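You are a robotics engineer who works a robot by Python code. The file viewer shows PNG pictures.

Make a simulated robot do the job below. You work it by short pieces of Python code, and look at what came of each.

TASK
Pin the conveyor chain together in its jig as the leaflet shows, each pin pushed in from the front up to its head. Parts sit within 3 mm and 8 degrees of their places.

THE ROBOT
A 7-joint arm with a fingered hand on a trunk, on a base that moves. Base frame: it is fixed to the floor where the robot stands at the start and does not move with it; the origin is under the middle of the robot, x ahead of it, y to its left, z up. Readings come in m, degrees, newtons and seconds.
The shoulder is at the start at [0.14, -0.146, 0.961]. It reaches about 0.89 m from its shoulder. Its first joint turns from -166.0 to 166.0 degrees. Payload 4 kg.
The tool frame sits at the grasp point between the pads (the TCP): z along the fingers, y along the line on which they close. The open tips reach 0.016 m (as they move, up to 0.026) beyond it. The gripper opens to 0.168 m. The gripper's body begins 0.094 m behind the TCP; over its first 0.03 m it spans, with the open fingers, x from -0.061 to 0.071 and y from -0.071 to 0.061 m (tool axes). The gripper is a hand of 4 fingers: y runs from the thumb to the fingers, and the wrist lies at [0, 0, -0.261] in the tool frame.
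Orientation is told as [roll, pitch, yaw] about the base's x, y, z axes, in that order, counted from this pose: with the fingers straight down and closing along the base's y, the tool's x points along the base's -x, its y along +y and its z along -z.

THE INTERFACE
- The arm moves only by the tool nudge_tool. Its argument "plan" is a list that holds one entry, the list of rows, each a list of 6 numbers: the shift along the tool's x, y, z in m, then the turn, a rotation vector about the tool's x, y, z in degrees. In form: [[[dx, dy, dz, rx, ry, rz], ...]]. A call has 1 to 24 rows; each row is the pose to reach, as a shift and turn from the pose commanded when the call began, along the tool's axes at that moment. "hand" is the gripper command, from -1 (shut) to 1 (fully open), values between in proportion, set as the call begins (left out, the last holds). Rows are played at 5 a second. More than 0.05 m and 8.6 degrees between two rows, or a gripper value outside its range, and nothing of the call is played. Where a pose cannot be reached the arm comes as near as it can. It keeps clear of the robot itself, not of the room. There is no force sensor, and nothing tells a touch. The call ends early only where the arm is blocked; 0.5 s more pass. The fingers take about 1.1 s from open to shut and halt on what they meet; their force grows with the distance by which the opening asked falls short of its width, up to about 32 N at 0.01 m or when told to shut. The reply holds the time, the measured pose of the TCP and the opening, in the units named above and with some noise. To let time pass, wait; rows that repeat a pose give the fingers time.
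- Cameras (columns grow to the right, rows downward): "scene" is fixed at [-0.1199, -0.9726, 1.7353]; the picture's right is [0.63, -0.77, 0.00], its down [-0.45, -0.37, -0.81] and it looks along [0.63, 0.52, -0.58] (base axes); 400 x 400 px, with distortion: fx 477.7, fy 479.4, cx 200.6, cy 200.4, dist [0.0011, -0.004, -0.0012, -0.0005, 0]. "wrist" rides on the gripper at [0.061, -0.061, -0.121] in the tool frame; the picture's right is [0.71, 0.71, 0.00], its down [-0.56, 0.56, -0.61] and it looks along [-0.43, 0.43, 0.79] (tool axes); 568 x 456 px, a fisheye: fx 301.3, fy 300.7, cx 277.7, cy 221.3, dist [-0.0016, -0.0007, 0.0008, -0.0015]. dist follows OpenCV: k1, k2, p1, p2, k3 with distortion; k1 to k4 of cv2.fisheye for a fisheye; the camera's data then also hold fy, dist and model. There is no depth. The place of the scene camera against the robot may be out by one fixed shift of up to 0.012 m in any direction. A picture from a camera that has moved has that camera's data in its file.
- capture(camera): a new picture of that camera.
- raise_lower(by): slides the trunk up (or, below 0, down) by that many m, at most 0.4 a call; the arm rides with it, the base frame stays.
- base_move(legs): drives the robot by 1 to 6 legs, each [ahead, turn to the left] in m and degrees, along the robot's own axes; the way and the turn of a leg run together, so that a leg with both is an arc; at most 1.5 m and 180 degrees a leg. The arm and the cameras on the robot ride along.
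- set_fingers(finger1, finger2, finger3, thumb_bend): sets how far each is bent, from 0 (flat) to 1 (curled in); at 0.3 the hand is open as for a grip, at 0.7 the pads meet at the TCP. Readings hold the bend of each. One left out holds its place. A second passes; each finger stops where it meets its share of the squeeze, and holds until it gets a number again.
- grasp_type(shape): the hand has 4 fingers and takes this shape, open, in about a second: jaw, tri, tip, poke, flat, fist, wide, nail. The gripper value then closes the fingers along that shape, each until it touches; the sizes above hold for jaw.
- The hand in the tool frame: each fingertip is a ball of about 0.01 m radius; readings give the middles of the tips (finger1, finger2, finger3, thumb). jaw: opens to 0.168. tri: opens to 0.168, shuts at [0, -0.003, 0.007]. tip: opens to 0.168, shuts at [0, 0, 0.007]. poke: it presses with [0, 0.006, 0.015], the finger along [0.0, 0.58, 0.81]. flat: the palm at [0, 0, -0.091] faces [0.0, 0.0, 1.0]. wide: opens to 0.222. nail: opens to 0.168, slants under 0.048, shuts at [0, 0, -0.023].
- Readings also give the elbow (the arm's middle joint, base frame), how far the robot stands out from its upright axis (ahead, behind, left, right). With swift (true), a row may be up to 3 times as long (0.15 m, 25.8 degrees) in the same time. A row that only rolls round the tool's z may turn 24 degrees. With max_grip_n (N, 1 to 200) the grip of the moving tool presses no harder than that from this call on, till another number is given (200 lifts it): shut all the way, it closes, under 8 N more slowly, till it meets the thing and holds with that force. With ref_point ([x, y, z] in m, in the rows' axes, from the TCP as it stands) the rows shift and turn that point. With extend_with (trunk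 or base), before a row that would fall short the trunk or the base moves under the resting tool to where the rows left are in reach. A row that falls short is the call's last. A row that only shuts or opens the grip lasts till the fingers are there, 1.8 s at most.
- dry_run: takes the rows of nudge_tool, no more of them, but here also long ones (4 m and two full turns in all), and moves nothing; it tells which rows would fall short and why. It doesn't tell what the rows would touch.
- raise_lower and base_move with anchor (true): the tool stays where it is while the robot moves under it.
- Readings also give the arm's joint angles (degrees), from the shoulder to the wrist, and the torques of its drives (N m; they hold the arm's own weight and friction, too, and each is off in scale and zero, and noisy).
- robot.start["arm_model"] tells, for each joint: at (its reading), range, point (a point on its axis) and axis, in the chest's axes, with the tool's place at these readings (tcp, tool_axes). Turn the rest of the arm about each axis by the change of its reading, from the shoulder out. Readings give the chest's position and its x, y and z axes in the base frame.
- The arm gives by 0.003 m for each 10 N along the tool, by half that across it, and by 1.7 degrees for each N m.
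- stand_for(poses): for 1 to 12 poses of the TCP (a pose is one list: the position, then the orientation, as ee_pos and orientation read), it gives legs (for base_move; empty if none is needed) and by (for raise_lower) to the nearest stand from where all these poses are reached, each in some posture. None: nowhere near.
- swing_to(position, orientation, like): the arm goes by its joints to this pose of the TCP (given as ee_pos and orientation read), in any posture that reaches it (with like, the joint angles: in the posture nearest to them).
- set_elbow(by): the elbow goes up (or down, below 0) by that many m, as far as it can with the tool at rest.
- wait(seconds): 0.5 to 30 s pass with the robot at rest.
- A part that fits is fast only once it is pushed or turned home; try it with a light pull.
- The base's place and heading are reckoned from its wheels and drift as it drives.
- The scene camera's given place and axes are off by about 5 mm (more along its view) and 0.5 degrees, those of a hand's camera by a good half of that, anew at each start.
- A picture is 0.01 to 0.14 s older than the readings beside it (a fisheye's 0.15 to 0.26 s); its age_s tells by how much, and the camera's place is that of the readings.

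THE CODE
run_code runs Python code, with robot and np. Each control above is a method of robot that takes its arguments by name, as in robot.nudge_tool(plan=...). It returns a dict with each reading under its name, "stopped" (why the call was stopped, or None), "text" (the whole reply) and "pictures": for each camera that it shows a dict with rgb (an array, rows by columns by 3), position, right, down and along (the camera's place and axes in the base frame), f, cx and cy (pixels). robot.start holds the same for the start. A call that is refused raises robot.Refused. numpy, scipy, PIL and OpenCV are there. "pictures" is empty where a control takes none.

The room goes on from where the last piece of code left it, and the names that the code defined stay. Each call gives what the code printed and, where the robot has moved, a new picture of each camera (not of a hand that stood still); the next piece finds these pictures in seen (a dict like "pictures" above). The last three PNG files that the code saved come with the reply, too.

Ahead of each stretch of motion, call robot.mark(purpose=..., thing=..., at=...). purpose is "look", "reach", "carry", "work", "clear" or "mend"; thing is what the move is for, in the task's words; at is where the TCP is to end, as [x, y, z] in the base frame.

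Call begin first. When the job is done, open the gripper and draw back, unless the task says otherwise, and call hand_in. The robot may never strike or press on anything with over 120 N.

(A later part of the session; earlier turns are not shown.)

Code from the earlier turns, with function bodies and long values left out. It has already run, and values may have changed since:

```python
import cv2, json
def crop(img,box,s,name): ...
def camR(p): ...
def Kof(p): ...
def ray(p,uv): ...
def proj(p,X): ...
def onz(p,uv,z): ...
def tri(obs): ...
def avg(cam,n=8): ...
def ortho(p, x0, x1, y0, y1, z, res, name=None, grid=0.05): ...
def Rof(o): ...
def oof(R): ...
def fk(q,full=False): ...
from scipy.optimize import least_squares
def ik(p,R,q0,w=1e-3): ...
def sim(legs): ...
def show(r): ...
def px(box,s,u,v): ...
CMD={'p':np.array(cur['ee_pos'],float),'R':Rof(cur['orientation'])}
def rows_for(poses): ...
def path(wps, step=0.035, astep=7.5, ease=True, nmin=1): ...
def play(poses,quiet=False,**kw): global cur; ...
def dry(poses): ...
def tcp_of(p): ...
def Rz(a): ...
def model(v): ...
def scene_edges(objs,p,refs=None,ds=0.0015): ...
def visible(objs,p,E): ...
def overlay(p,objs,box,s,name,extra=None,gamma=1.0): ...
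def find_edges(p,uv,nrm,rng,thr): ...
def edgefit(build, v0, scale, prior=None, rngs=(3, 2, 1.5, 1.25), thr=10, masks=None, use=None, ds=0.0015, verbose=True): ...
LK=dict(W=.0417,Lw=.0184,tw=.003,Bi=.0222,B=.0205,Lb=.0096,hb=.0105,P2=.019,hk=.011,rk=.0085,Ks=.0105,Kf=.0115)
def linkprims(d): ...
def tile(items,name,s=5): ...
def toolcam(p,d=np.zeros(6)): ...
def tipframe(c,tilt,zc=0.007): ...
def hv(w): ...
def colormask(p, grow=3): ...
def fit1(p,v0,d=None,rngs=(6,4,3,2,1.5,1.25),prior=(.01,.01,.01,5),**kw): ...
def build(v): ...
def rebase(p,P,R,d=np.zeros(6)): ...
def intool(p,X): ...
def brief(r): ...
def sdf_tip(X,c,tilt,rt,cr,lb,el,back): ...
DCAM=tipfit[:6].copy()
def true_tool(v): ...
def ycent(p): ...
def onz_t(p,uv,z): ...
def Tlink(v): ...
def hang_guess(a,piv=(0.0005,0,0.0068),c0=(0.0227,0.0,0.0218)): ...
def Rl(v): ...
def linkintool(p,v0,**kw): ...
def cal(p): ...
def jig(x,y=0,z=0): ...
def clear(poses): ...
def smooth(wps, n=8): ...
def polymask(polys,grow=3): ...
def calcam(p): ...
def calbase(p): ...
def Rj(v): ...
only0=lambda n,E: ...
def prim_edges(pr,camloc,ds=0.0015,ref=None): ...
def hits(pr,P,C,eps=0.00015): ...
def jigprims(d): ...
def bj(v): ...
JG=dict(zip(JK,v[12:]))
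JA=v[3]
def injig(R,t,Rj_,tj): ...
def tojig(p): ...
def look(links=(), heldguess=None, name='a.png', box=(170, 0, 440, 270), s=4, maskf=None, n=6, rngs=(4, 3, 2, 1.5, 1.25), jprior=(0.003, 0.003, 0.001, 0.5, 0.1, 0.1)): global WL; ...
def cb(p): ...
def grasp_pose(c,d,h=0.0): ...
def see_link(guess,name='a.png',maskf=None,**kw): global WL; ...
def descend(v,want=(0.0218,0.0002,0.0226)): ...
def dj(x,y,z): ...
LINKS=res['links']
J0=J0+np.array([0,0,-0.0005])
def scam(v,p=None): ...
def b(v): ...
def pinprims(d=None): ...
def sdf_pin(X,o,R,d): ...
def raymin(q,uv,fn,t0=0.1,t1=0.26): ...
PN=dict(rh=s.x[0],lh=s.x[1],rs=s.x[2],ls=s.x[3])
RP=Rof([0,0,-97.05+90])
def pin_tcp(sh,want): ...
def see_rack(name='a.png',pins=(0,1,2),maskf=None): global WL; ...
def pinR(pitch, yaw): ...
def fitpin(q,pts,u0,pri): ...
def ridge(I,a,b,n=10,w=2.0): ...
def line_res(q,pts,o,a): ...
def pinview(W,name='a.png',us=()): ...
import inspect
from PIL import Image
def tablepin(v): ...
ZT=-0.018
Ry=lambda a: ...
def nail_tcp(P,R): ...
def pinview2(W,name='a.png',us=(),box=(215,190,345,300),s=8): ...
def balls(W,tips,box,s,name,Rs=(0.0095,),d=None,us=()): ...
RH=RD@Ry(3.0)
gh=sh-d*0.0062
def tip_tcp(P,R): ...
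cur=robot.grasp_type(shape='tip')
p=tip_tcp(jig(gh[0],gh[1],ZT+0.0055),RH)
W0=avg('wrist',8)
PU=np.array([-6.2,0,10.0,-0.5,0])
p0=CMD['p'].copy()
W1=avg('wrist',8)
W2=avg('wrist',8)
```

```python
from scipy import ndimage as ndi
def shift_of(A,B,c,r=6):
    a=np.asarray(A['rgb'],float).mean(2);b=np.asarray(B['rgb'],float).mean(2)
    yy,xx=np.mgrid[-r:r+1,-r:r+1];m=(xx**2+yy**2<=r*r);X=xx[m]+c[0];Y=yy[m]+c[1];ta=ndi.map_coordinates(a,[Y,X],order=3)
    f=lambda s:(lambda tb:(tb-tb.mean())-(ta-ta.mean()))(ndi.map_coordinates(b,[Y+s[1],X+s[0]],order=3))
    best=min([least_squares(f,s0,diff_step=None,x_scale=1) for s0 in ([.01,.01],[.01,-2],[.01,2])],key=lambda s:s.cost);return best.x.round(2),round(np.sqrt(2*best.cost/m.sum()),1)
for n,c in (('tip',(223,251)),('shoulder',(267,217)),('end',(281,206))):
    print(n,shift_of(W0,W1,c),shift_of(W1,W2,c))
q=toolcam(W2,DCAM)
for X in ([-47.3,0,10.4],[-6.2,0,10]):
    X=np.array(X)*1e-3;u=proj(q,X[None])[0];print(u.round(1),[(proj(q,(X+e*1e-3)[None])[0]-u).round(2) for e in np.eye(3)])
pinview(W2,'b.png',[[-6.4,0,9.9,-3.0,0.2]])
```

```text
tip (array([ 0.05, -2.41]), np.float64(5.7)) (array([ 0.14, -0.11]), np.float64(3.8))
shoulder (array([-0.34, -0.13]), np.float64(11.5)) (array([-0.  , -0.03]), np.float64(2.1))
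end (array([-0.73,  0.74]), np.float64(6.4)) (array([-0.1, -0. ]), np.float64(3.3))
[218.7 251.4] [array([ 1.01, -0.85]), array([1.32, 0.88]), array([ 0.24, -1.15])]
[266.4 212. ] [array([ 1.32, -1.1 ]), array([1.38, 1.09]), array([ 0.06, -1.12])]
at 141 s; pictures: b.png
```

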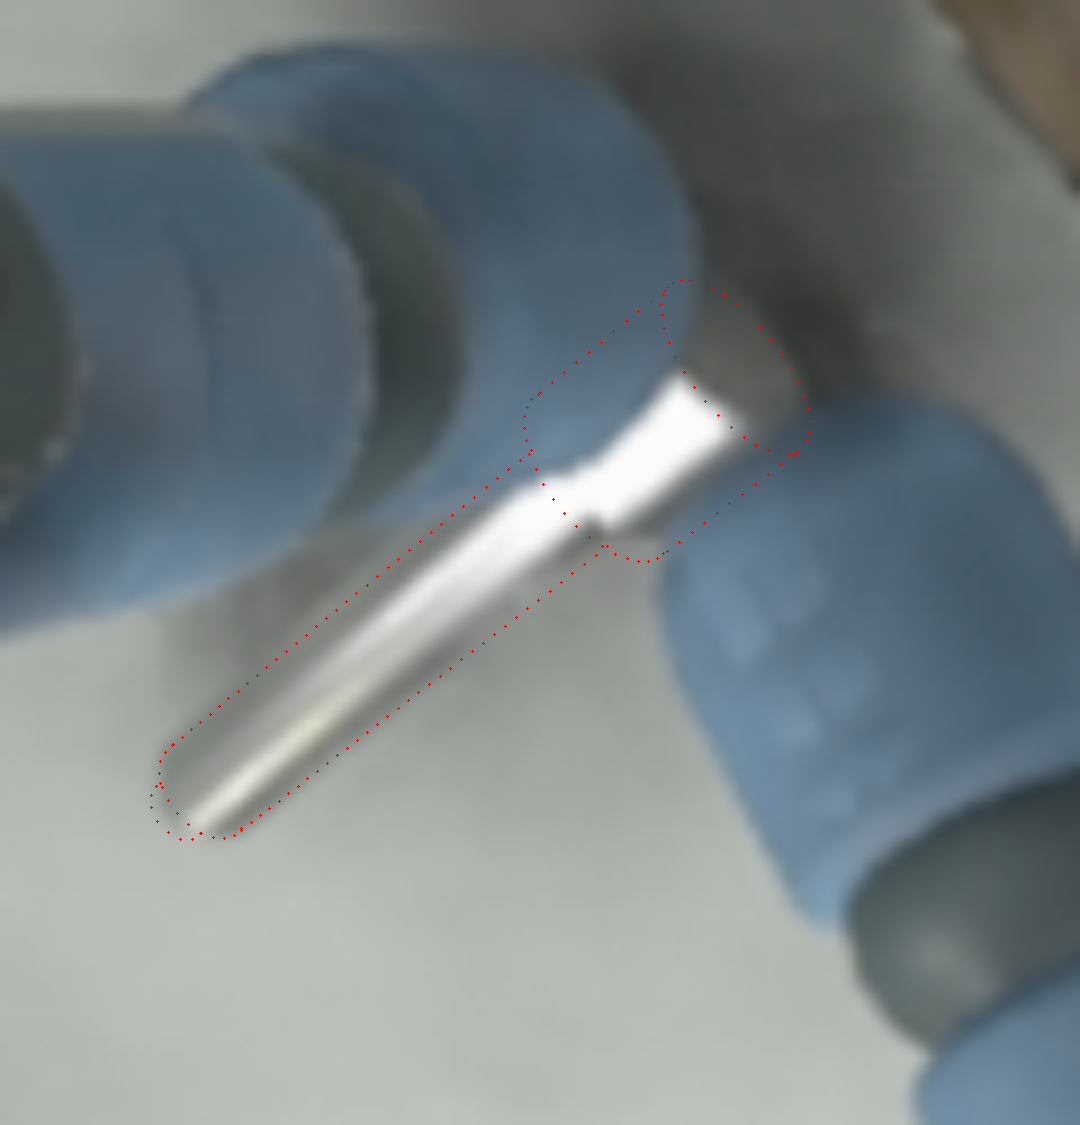

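```python
PU=np.array([-6.4,0,9.9,-3.0,0.2])
def pin_tip(u): return np.array(u[:3])+pinR(u[3],u[4])[:,1]*PN['ls']*1e3
RI=RP@Ry(PU[3])
print((Rz(JA).T@RI@pinR(PU[3],PU[4])[:,1]).round(3))
JS=np.array([2.0,-1.7,-0.5])
tgt=jig(*((np.array([-40,-28.5,11.5])+JS)*1e-3))-RI@pin_tip(PU)*1e-3;print(tojig(tgt))
robot.mark(purpose='carry',thing='first pin',at=tgt.round(4).tolist())
wps=[(jig(-0.140,-0.165,0.024),RI),(jig(-0.060,-0.105,0.027),RI),(tgt,RI)]
poses=path(smooth(wps),step=0.026,astep=3);poses+=[poses[-1]]*2
print(np.round([tojig(p)*1e3 for p,_ in poses],1),clear(poses))
t=robot.dry_run(plan=[rows_for(poses)])['text'];print(t)
if t.startswith('every'):
    play(poses,quiet=True);brief(cur);print(cur['bend'],cur['ee_pos'],CMD['p'],cur['orientation'],cur['clock'])
    L=look(links=LINKS,name='b.png',box=(90,120,380,360),s=4)
    W3=WL;pinview(W3,'a.png',us=[PU])
```

```text
[-0.009  1.    -0.   ]
[-0.0376 -0.0782  0.0206]
[[-144.8 -171.4    8. ]
 [-142.  -168.1   14.9]
 [-134.5 -161.5   20.8]
 [-116.8 -147.7   24.3]
 [ -98.  -133.5   25.6]
 [ -79.3 -119.1   26. ]
 [ -61.2 -103.9   25.5]
 [ -45.   -87.1   22.7]
 [ -37.6  -78.2   20.6]
 [ -37.6  -78.2   20.6]
 [ -37.6  -78.2   20.6]] 0.133
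every row is in reach
fingertips at the last pose, as now bent (base frame): [[0.463, -0.269, 0.894], [0.584, -0.272, 0.885], [0.701, -0.299, 0.907], [0.581, -0.297, 0.885]]
z 0.8926 cmd 0.8903 tau [-12.36, -4.89, -0.02, -0.1] tips [-0.0003, 0.0119, 0.0061] [0.0005, -0.0125, 0.0059] w 0.0085
[0.08, 0.69, 0.08, 0.68] [0.5835, -0.2849, 0.8926] [ 0.5801 -0.2859  0.8903] [-0.3, -3.2, -7.2] 143.4
n [1161] rms px 0.415 med 0.263
jig shift mm [ 2.   -0.76 -1.83] ang [0.23 0.23 0.13]
link -60.02 2.11 -1.01
link -22.73 2.15 -2.54
link 16.34 2.23 0.87
link 55.1 2.1 -0.04
at 143 s; pictures: scene, wrist, b.png, a.png
```

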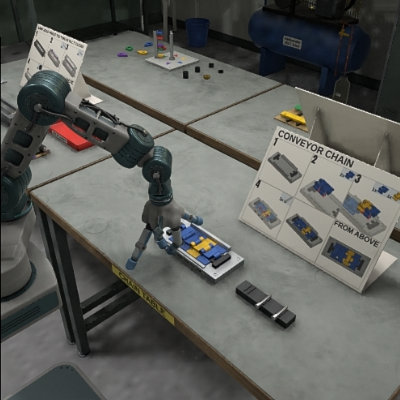

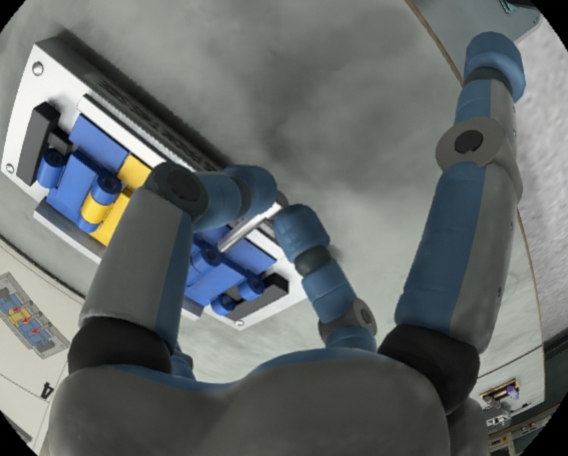

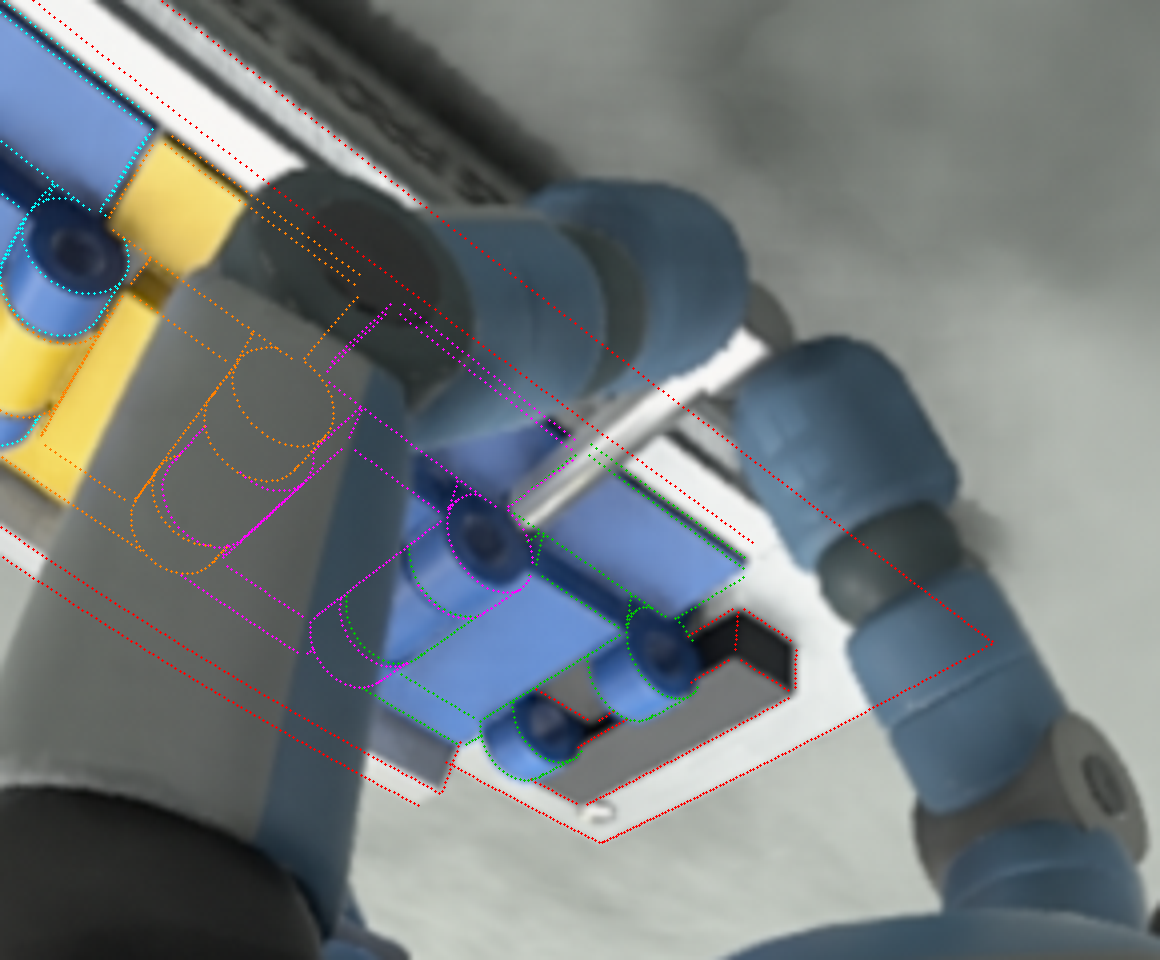

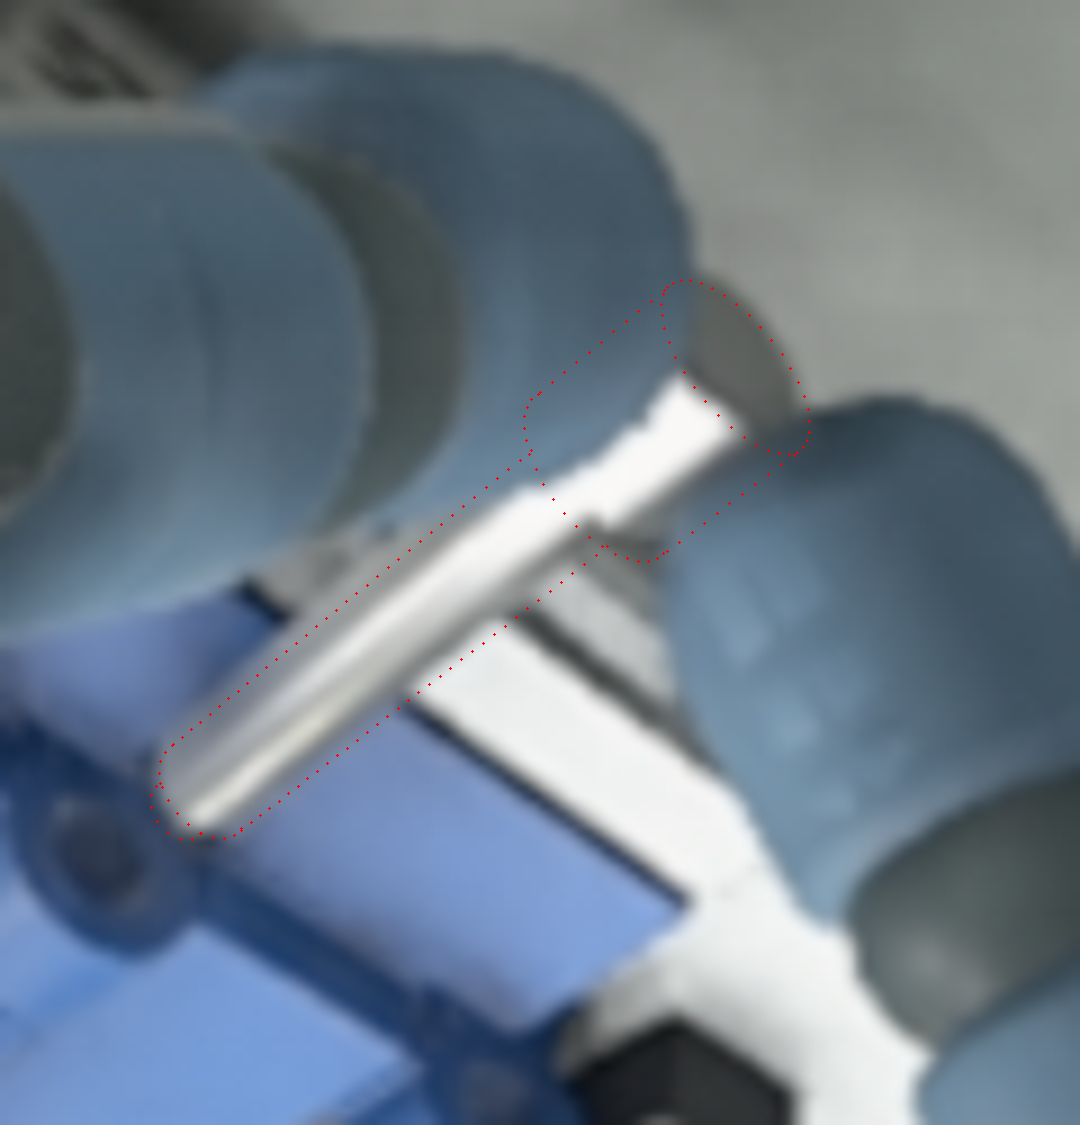

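```python
W3=avg('wrist',16);q=rebase(W3,CMD['p'],CMD['R'],DCAM)
def holes(L,k):
    R,t,_=L['objs'][k];return t+R@np.array([-LK['P2'],-LK['B'],LK['hk']]),R
def circ(c,R,r,n=24):
    a=np.linspace(0,2*np.pi,n,endpoint=False);return c+r*(np.outer(np.cos(a),R[:,0])+np.outer(np.sin(a),R[:,2]))
def zoom(W,box,s,name,pts=None,q=None,lo=1,hi=99,col=(255,255,0)):
    im=np.asarray(W['rgb'],float)[box[1]:box[3],box[0]:box[2]];g=np.log(im+8);a,b=np.percentile(g,lo),np.percentile(g,hi)
    im=np.array(Image.fromarray((np.clip((g-a)/(b-a),0,1)*255).astype(np.uint8)).resize(((box[2]-box[0])*s,(box[3]-box[1])*s),Image.BICUBIC))
    if pts is not None:
        for u,v_ in proj(q,pts): cv2.circle(im,(int(round((u-box[0]+.5)*s-.5)),int(round((v_-box[1]+.5)*s-.5))),2,col,-1)
    Image.fromarray(im).save(name)
c,R=holes(L,2);zoom(W3,(190,232,236,278),22,'a.png',np.r_[circ(c,R,0.004),circ(c,R,LK['rk'],40),c[None]],q,hi=85)
c,R=holes(L,4);zoom(W3,(85,160,131,206),22,'b.png',np.r_[circ(c,R,0.004),circ(c,R,LK['rk'],40),c[None]],q,hi=70)
c,R=holes(L,2);print(tojig(c)*1e3,tojig(CMD['p']+CMD['R']@pin_tip(PU)*1e-3)*1e3)
```

```text
[-40.1557 -18.8788   6.9077] [-38.  -30.2  11. ]
at 143 s; pictures: a.png, b.png
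```

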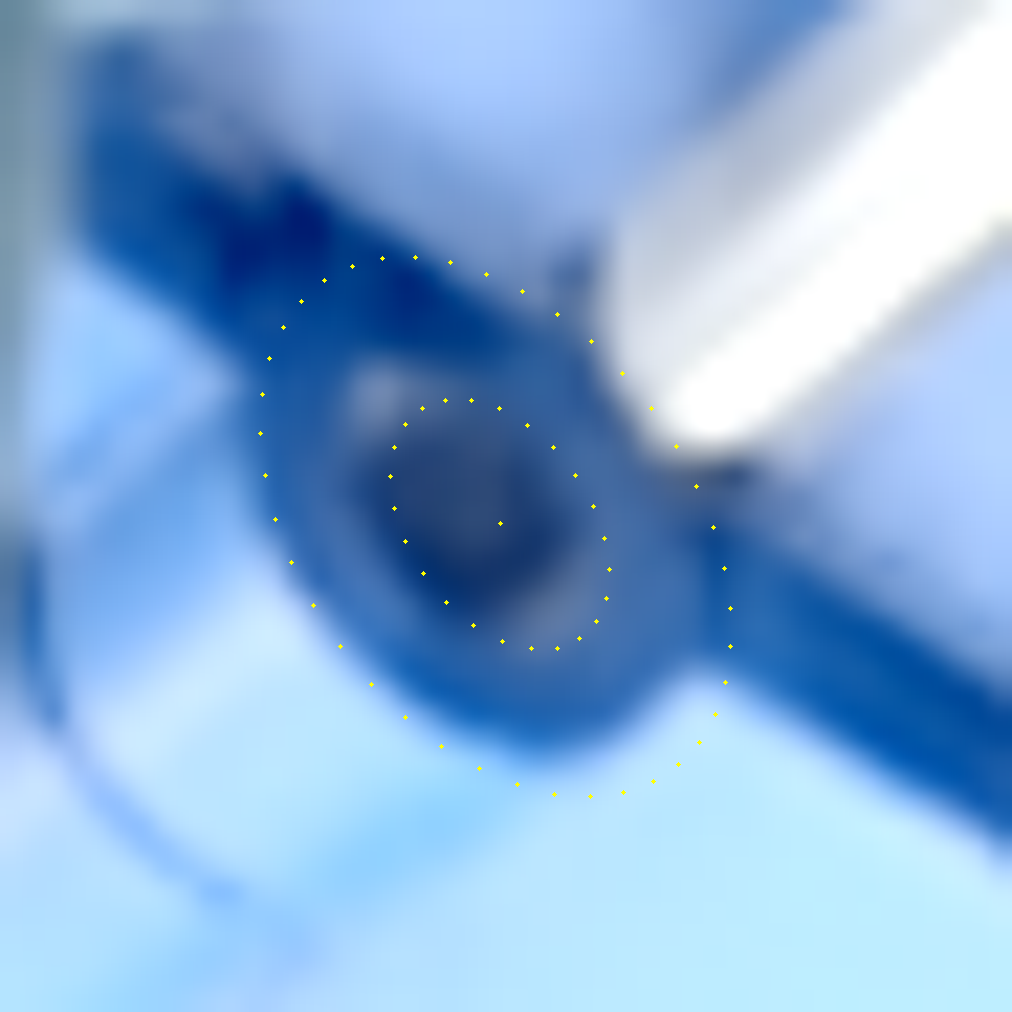

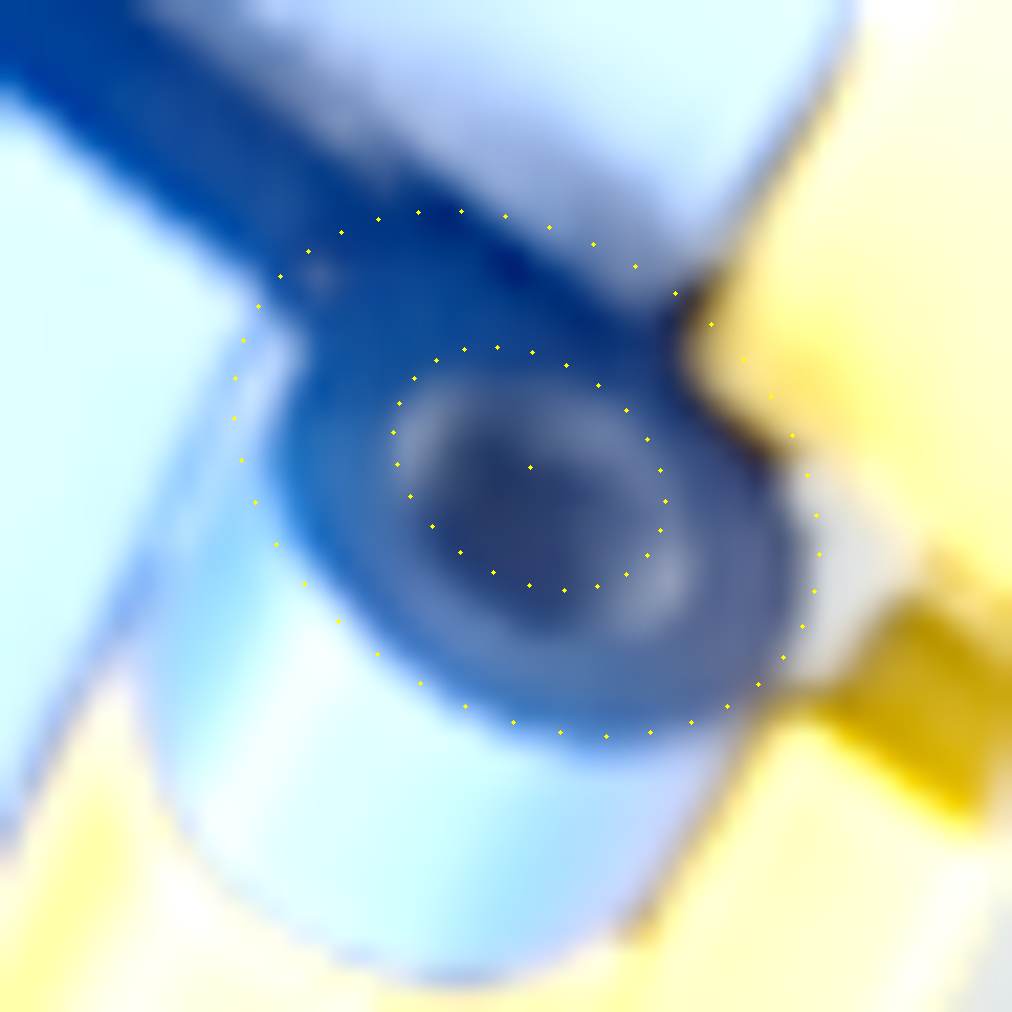

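```python
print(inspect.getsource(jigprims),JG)
def pinmask(W,u,grow=4):
    q=toolcam(W,DCAM);m=np.zeros((456,568),np.uint8);R=pinR(u[3],u[4]);o=np.array(u[:3])*1e-3
    for r,a,b in((PN['rh'],-PN['lh'],0),(PN['rs'],0,PN['ls'])):
        P=np.r_[circ(o+R[:,1]*a,R,r),circ(o+R[:,1]*b,R,r)];cv2.fillConvexPoly(m,cv2.convexHull(proj(q,P).round().astype(np.int32)),1)
    return cv2.dilate(m,np.ones((2*grow+1,)*2,np.uint8))>0
HM=np.zeros((456,568),np.uint8)
cv2.fillPoly(HM,[np.array([(78,320),(100,250),(140,185),(150,160),(175,157),(200,168),(225,160),(260,160),(280,180),(292,198),(325,205),(335,245),(352,290),(380,305),(385,350),(568,350),(568,456),(0,456),(50,380)],np.int32)[[0,1,2,3,4,5,6,7,8,9,10,11,12,13,14,15,16,17,18]]],0)
cv2.fillPoly(HM,[np.array([(76,325),(98,250),(138,185),(148,160),(175,157),(200,168),(225,160),(260,160),(281,180),(278,205),(245,222),(197,236),(188,330),(200,365),(60,380)],np.int32)],1)
cv2.fillPoly(HM,[np.array([(268,220),(280,200),(305,198),(334,235),(352,290),(380,305),(385,355),(315,355),(298,290),(275,250)],np.int32)],1)
HM[350:]=1;HM=HM>0
def lookr(W,links,mask,name='b.png',box=(0,30,340,370),s=3,v0=None,free=False):
    q=rebase(W,CMD['p'],CMD['R'],DCAM);q['mask']=mask;lp=linkprims(LK);jp=jigprims(JG)
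    def b(v):
        R=Rj(v[:6]);e=np.r_[v[6:8],0] if free else np.zeros(3)
        return [(q,[(R,np.array(v[:3]),jp)]+[(R@Rz(a),v[:3]+R@(np.array([x,y,0])+e),lp) for x,y,a in links])]
    v0=[*(J0+dj(*JS)),JA,0,0] if v0 is None else list(v0[:6])
    k=2 if free else 0
    v=edgefit(b,v0+[0]*k,[.001]*3+[1]*3+[.001]*k,prior=[.004,.004,.003,.5,.3,.3]+[.003]*k,rngs=(4,3,2,1.5,1.25),ds=0.0015)
    o=b(v)[0][1];overlay(q,o,box,s,name,gamma=0.8)
    print('jig shift',(Rz(JA).T@(v[:3]-J0)*1e3).round(2),(v[3:6]-[JA,0,0]).round(2),(v[6:]*1e3).round(2))
    return dict(q=q,v=v,objs=o,Rj=Rj(v[:6]),tj=v[:3])
L=lookr(W3,LINKS,HM|pinmask(W3,PU),free=True)
def inj(L,P): return (np.atleast_2d(P)-L['tj'])@L['Rj']*1e3
q=L['q']
for uv in (px((190,232,236,278),22,487,505),px((85,160,131,206),22,532,503)):
    dr=ray(q,uv)[0]@L['Rj'];o=inj(L,q['position'])[0]
    print('on face',(o+dr*(-20.3-o[1])/dr[1]).round(2),'on z',(o+dr*(8.55-o[2])/dr[2]).round(2))
print('tip',inj(L,CMD['p']+CMD['R']@pin_tip(PU)*1e-3).round(2),'axis',(L['Rj'].T@CMD['R']@pinR(PU[3],PU[4])[:,1]).round(3))
```

```text
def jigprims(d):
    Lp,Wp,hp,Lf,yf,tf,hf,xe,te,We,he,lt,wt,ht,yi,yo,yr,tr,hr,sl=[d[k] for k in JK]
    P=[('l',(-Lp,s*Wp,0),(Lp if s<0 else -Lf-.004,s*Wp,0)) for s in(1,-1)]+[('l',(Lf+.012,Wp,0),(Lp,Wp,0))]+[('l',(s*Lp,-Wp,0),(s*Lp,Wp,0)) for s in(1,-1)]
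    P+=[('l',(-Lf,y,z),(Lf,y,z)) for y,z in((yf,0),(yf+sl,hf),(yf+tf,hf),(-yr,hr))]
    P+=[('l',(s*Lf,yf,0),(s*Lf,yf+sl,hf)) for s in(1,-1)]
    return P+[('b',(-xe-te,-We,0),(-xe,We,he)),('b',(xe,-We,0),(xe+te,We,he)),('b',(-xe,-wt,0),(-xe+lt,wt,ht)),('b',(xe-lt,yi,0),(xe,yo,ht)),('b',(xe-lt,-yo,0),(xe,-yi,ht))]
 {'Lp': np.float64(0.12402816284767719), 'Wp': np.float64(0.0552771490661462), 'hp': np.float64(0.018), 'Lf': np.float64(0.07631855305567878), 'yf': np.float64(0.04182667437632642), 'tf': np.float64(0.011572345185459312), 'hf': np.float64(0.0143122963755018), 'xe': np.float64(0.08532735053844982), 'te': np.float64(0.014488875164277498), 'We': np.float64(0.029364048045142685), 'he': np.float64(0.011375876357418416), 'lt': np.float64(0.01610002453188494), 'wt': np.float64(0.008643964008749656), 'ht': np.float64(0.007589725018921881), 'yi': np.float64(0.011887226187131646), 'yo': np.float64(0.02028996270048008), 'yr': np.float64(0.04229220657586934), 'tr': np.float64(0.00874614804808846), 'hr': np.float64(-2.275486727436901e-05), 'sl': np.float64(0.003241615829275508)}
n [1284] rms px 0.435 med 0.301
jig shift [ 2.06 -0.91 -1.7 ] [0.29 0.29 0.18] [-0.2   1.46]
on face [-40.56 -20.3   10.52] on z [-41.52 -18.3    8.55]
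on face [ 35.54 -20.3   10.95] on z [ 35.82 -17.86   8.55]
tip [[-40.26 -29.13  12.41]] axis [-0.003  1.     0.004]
at 143 s; pictures: b.png
```

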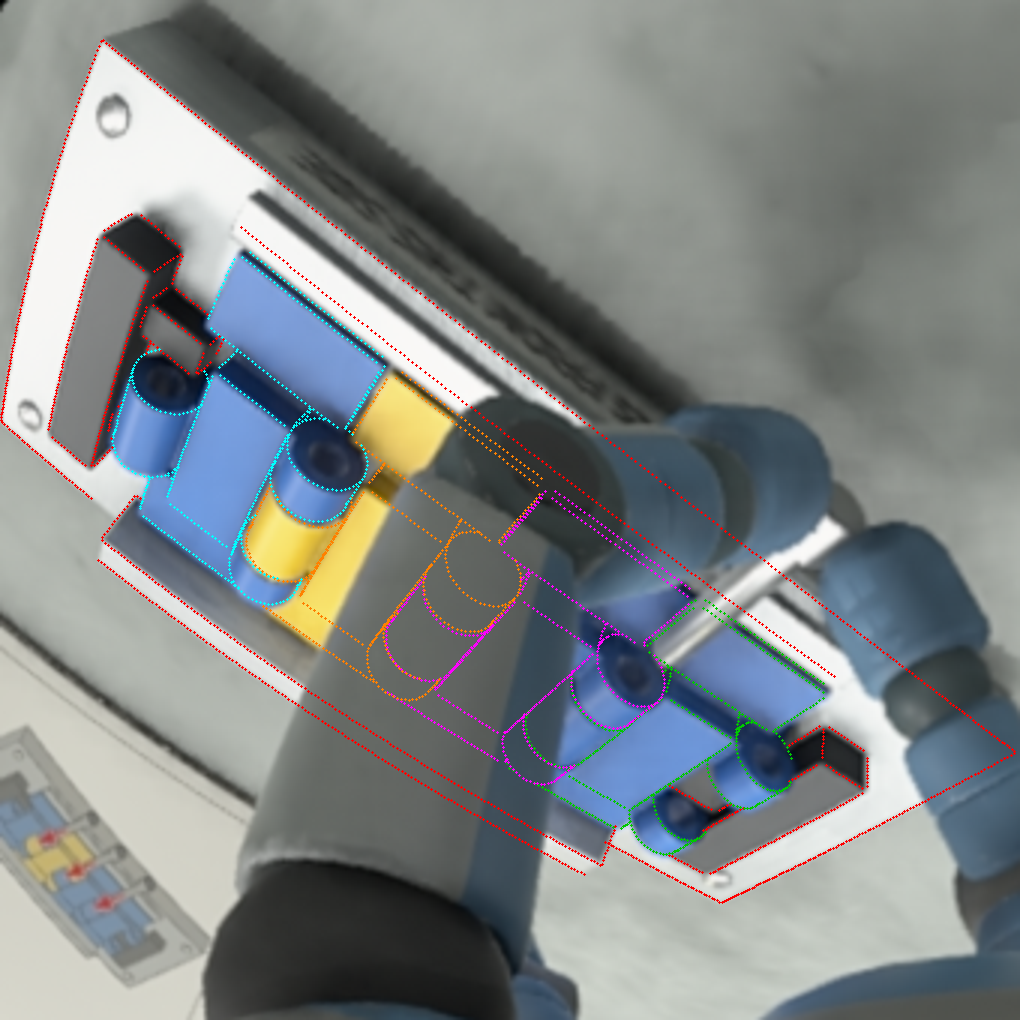

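```python
HOLE=np.array([-40.75,-20.3,10.0])
tipj=inj(L,CMD['p']+CMD['R']@pin_tip(PU)*1e-3)[0]
dlt=HOLE+[0,-2.5,0]-tipj;print(dlt)
p0=CMD['p'].copy();p1=p0+L['Rj']@dlt*1e-3
robot.mark(purpose='work',thing='first pin',at=(p1+L['Rj']@np.array([0,0.018,0])).round(4).tolist())
play([(p0+L['Rj']@(dlt*[1,0.5,1])*1e-3,RI),(p1,RI),(p1,RI)],quiet=True);brief(cur);print(cur['ee_pos'],CMD['p'],cur['orientation'],cur['clock'])
W4=avg('wrist',12);L=lookr(W4,LINKS,HM|pinmask(W4,PU),free=True,v0=L['v']);q=L['q']
tipw=CMD['p']+CMD['R']@pin_tip(PU)*1e-3;print('tip',inj(L,tipw).round(2))
c=L['tj']+L['Rj']@HOLE*1e-3
zoom(W4,(195,228,241,274),22,'a.png',np.r_[circ(c,L['Rj'],0.004),circ(tipw,L['Rj'],0.0022,12),circ(tipw-L['Rj'][:,1]*0.003,L['Rj'],0.0036,16)],q,hi=97)
print(shift_of(W3,W4,(281,206)),shift_of(W3,W4,(235,241),r=4))
```

```text
[-0.4875  6.327  -2.4079]
z 0.8887 cmd 0.8878 tau [-12.4, -5.04, 0.0, 0.01] tips [-0.0003, 0.0119, 0.0061] [0.0005, -0.0125, 0.0059] w 0.0085
[0.5884, -0.2849, 0.8887] [ 0.5864 -0.2861  0.8878] [-0.3, -3.2, -7.2] 144.0
n [1154] rms px 0.444 med 0.301
jig shift [ 2.43 -0.6  -0.9 ] [ 0.14  0.02 -0.79] [-0.08  3.79]
tip [[-41.04 -23.06   9.71]]
(array([ 0.38, -0.17]), np.float64(4.5)) (array([-4.15,  5.22]), np.float64(3.6))
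at 144 s; pictures: scene, wrist, b.png, a.png
```

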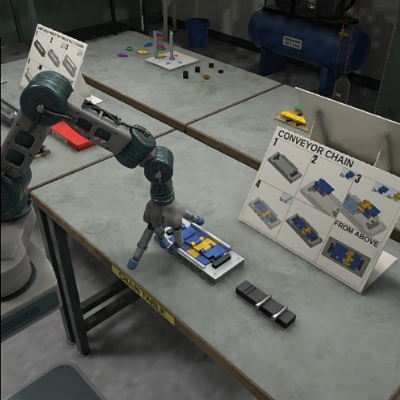

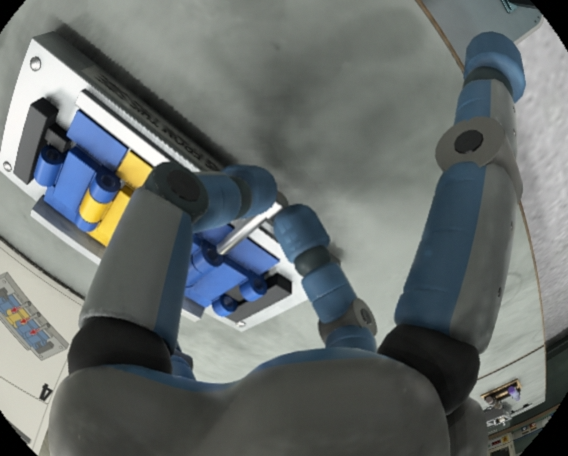

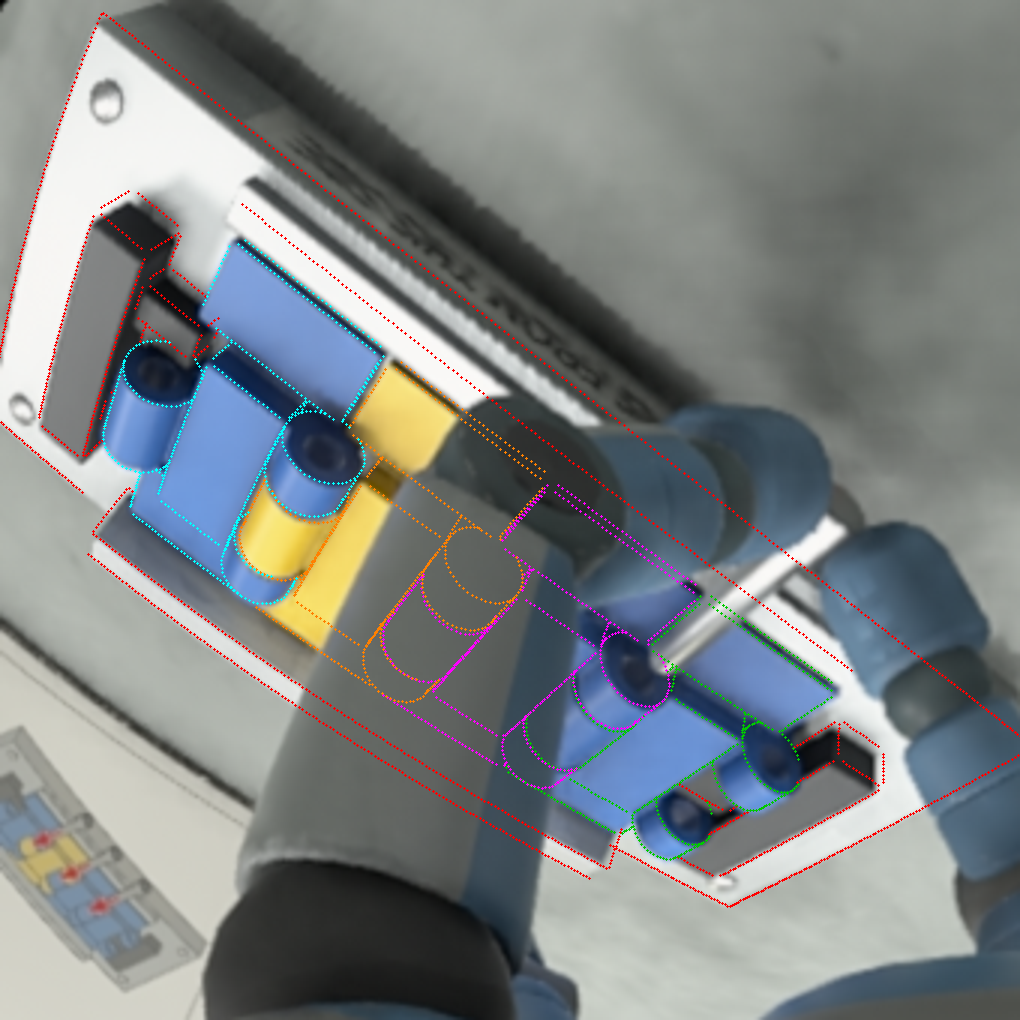

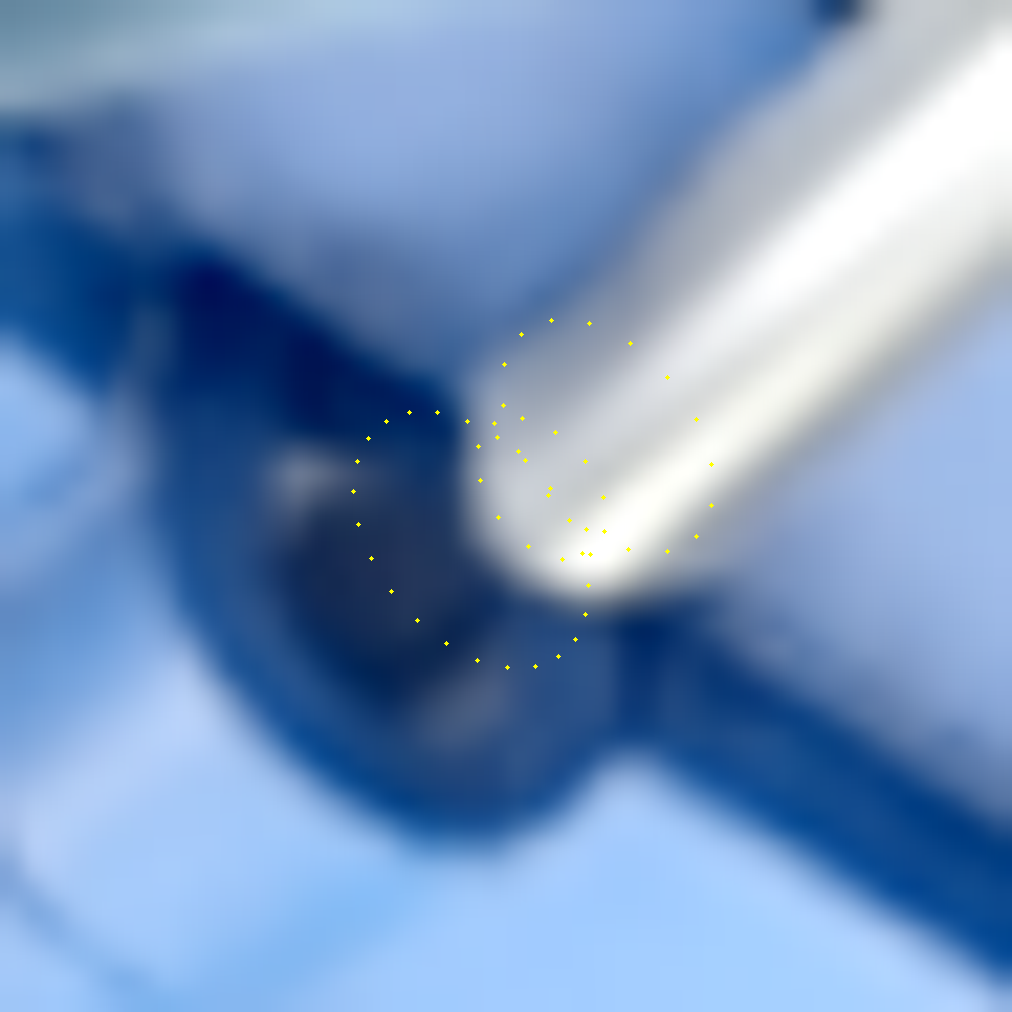

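```python
v0=np.r_[J0+dj(2.06,1.2,-0.6),JA+0.29,0.29,0.18]
L=lookr(W4,LINKS,HM|pinmask(W4,PU),free=True,v0=v0);q=L['q']
print('tip',inj(L,tipw).round(2))
uv=px((195,228,241,274),22,402,588);dr=ray(q,uv)[0]@L['Rj'];o=inj(L,q['position'])[0];print('on face',(o+dr*(-20.3-o[1])/dr[1]).round(2))
W5=avg('wrist',4);print(shift_of(W4,W5,(107,183)))
```

```text
n [1282] rms px 0.445 med 0.299
jig shift [ 2.5   1.62 -1.15] [0.26 0.28 0.17] [-0.13  1.45]
tip [[-41.19 -25.35   9.45]]
on face [-40.37 -20.3   10.59]
(array([-0.03, -0.04]), np.float64(0.4))
at 144 s; pictures: b.png
```

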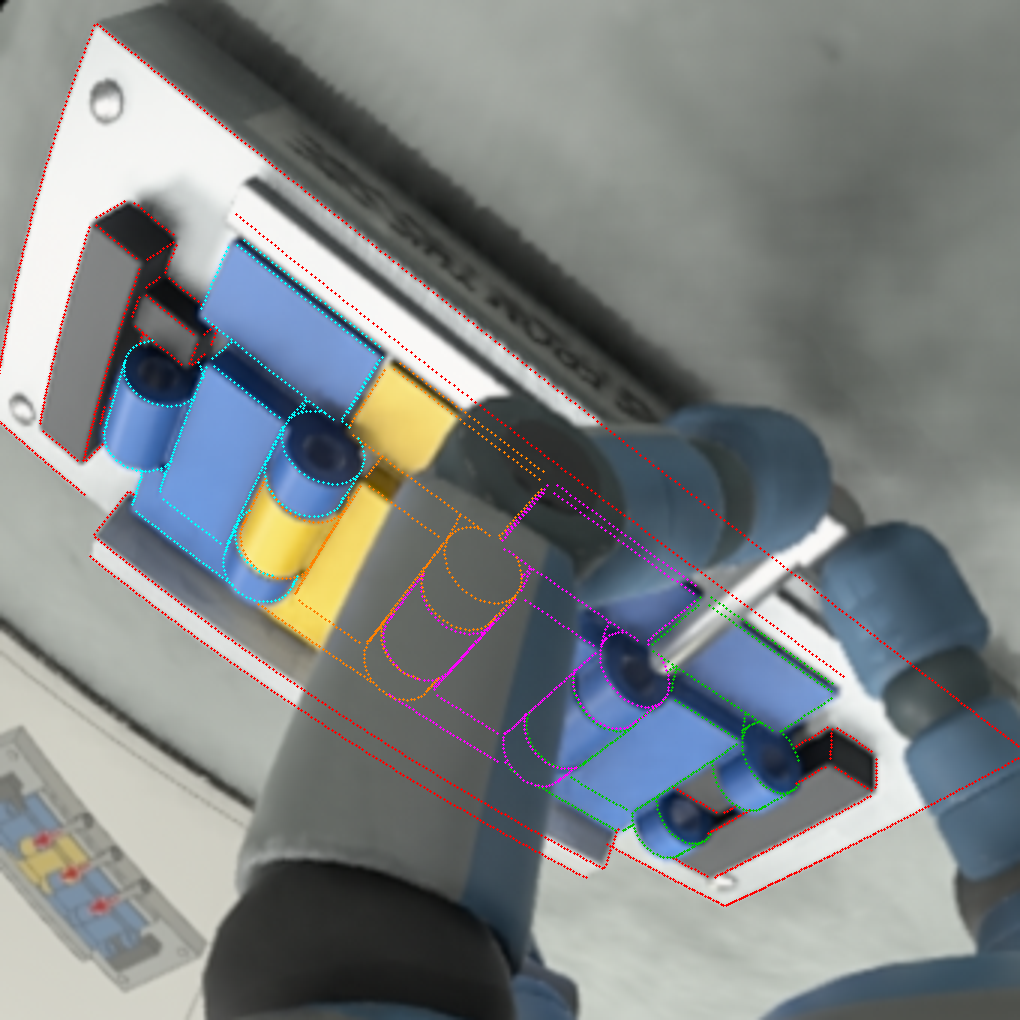

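```python
RJ1=L['Rj'];p0=CMD['p'].copy()
mv=lambda x,y,z:(p0+RJ1@np.array([x,y,z])*1e-3,RI)
play([mv(0.4,1.5,0.6),mv(0.4,3.8,0.6),mv(0.4,6,0.6),mv(0.4,6,0.6),mv(0.4,6,0.6)],quiet=True);brief(cur);print(cur['ee_pos'],CMD['p'],cur['orientation'],cur['clock'],cur['joint torques'])
W5=avg('wrist',12);v0=np.r_[J0+dj(2.3,-0.5,-1.0),JA+0.29,0.29,0.18];L=lookr(W5,LINKS,HM|pinmask(W5,PU),free=True,v0=v0);q=L['q']
tipw=CMD['p']+CMD['R']@pin_tip(PU)*1e-3;print('tip',inj(L,tipw).round(2))
pinview(W5,'a.png',[PU]);print(shift_of(W3,W5,(281,206)))
```

```text
z 0.8898 cmd 0.8884 tau [-12.39, -6.2, -0.56, -0.68] tips [-0.0003, 0.0119, 0.0061] [-0.0003, -0.0113, 0.0059] w 0.0082
[0.5931, -0.285, 0.8898] [ 0.5923 -0.2873  0.8884] [-0.2, -3.0, -7.2] 145.1 [0.06, -0.74, -12.39, -6.2, -0.56, -0.68, 0.09]
n [1282] rms px 0.467 med 0.319
jig shift [ 2.    1.64 -0.96] [0.4  0.27 0.08] [-0.18  1.44]
tip [[-40.33 -19.26   9.89]]
(array([ 2.55, -2.69]), np.float64(7.2))
at 145 s; pictures: scene, wrist, b.png, a.png
```

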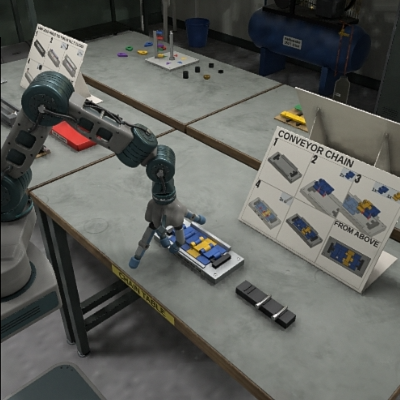

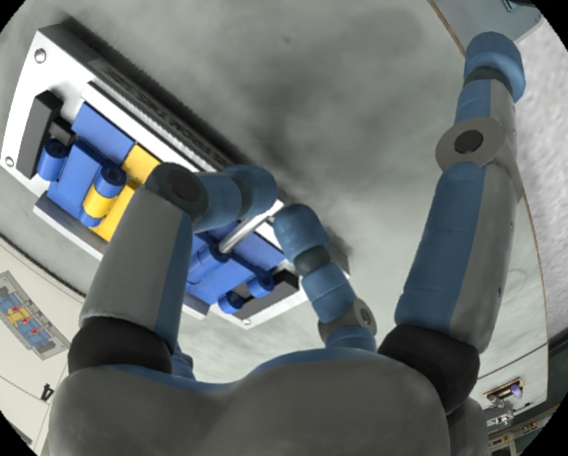

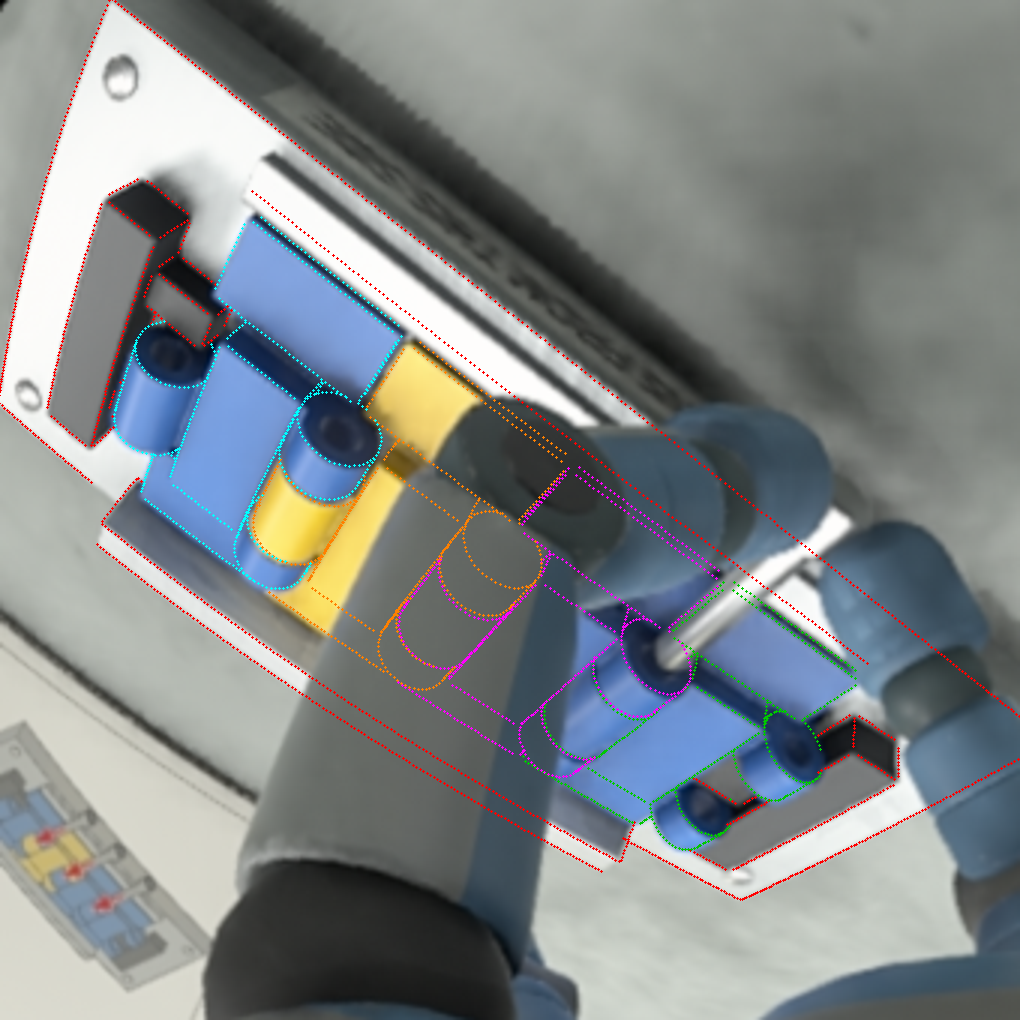

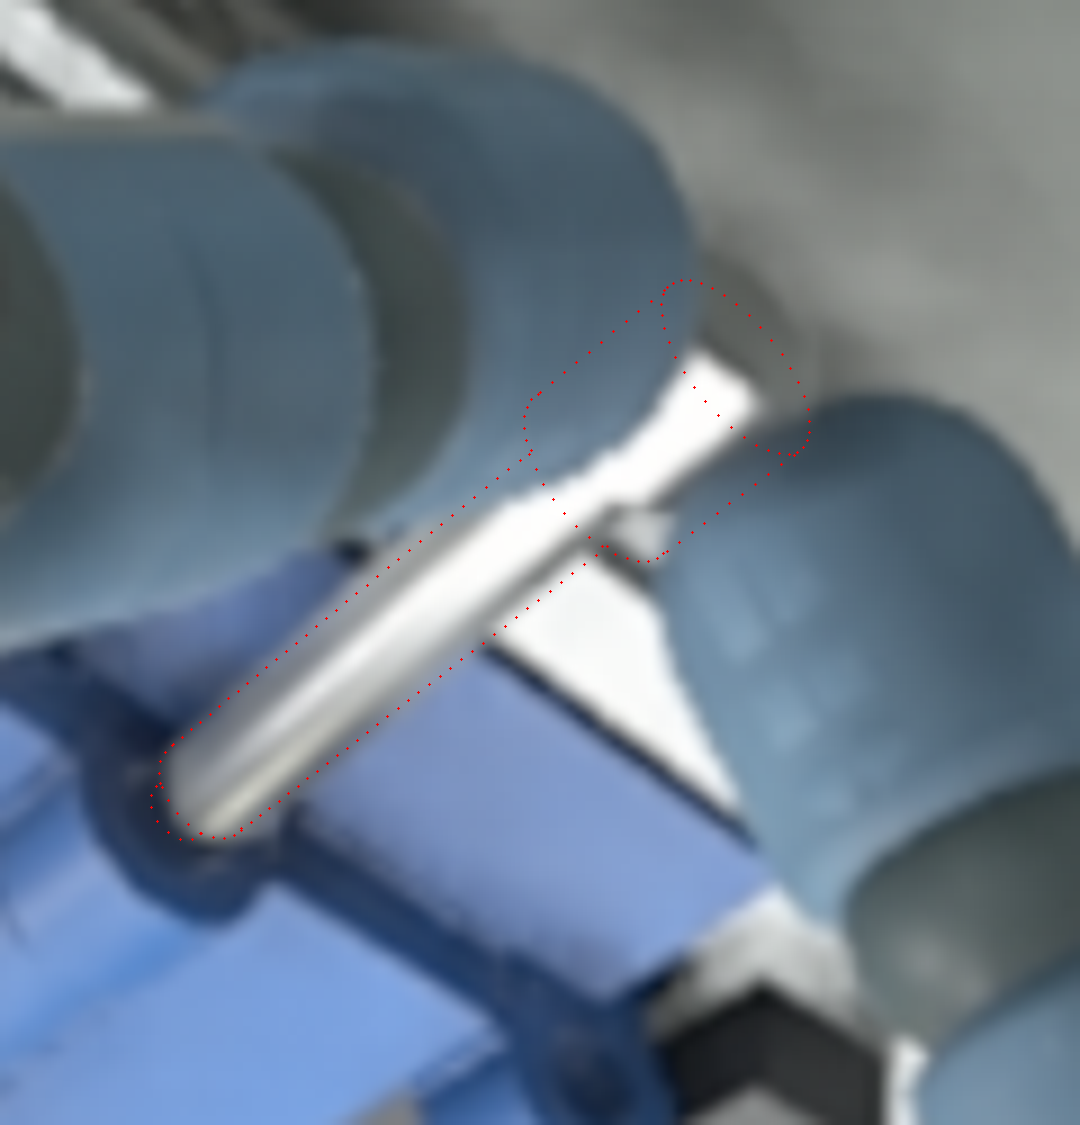

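```python
W5=avg('wrist',24);q=rebase(W5,CMD['p'],CMD['R'],DCAM)
PU2=np.array([-4.7,0.2,10.5,-2.0,0.2])
tipw=CMD['p']+CMD['R']@pin_tip(PU2)*1e-3;print('tip',inj(L,tipw).round(2))
c=L['tj']+L['Rj']@np.array([-40.45,-20.3,10.55])*1e-3
zoom(W5,(202,226,248,272),22,'a.png',hi=90)
zoom(W5,(202,226,248,272),22,'b.png',np.r_[circ(c,L['Rj'],0.004),circ(c,L['Rj'],0.008,40)],q,hi=97)
pinview(W5,'c.png',[PU2])
```

```text
tip [[-40.54 -20.93   9.91]]
at 145 s; pictures: a.png, b.png, c.png
```

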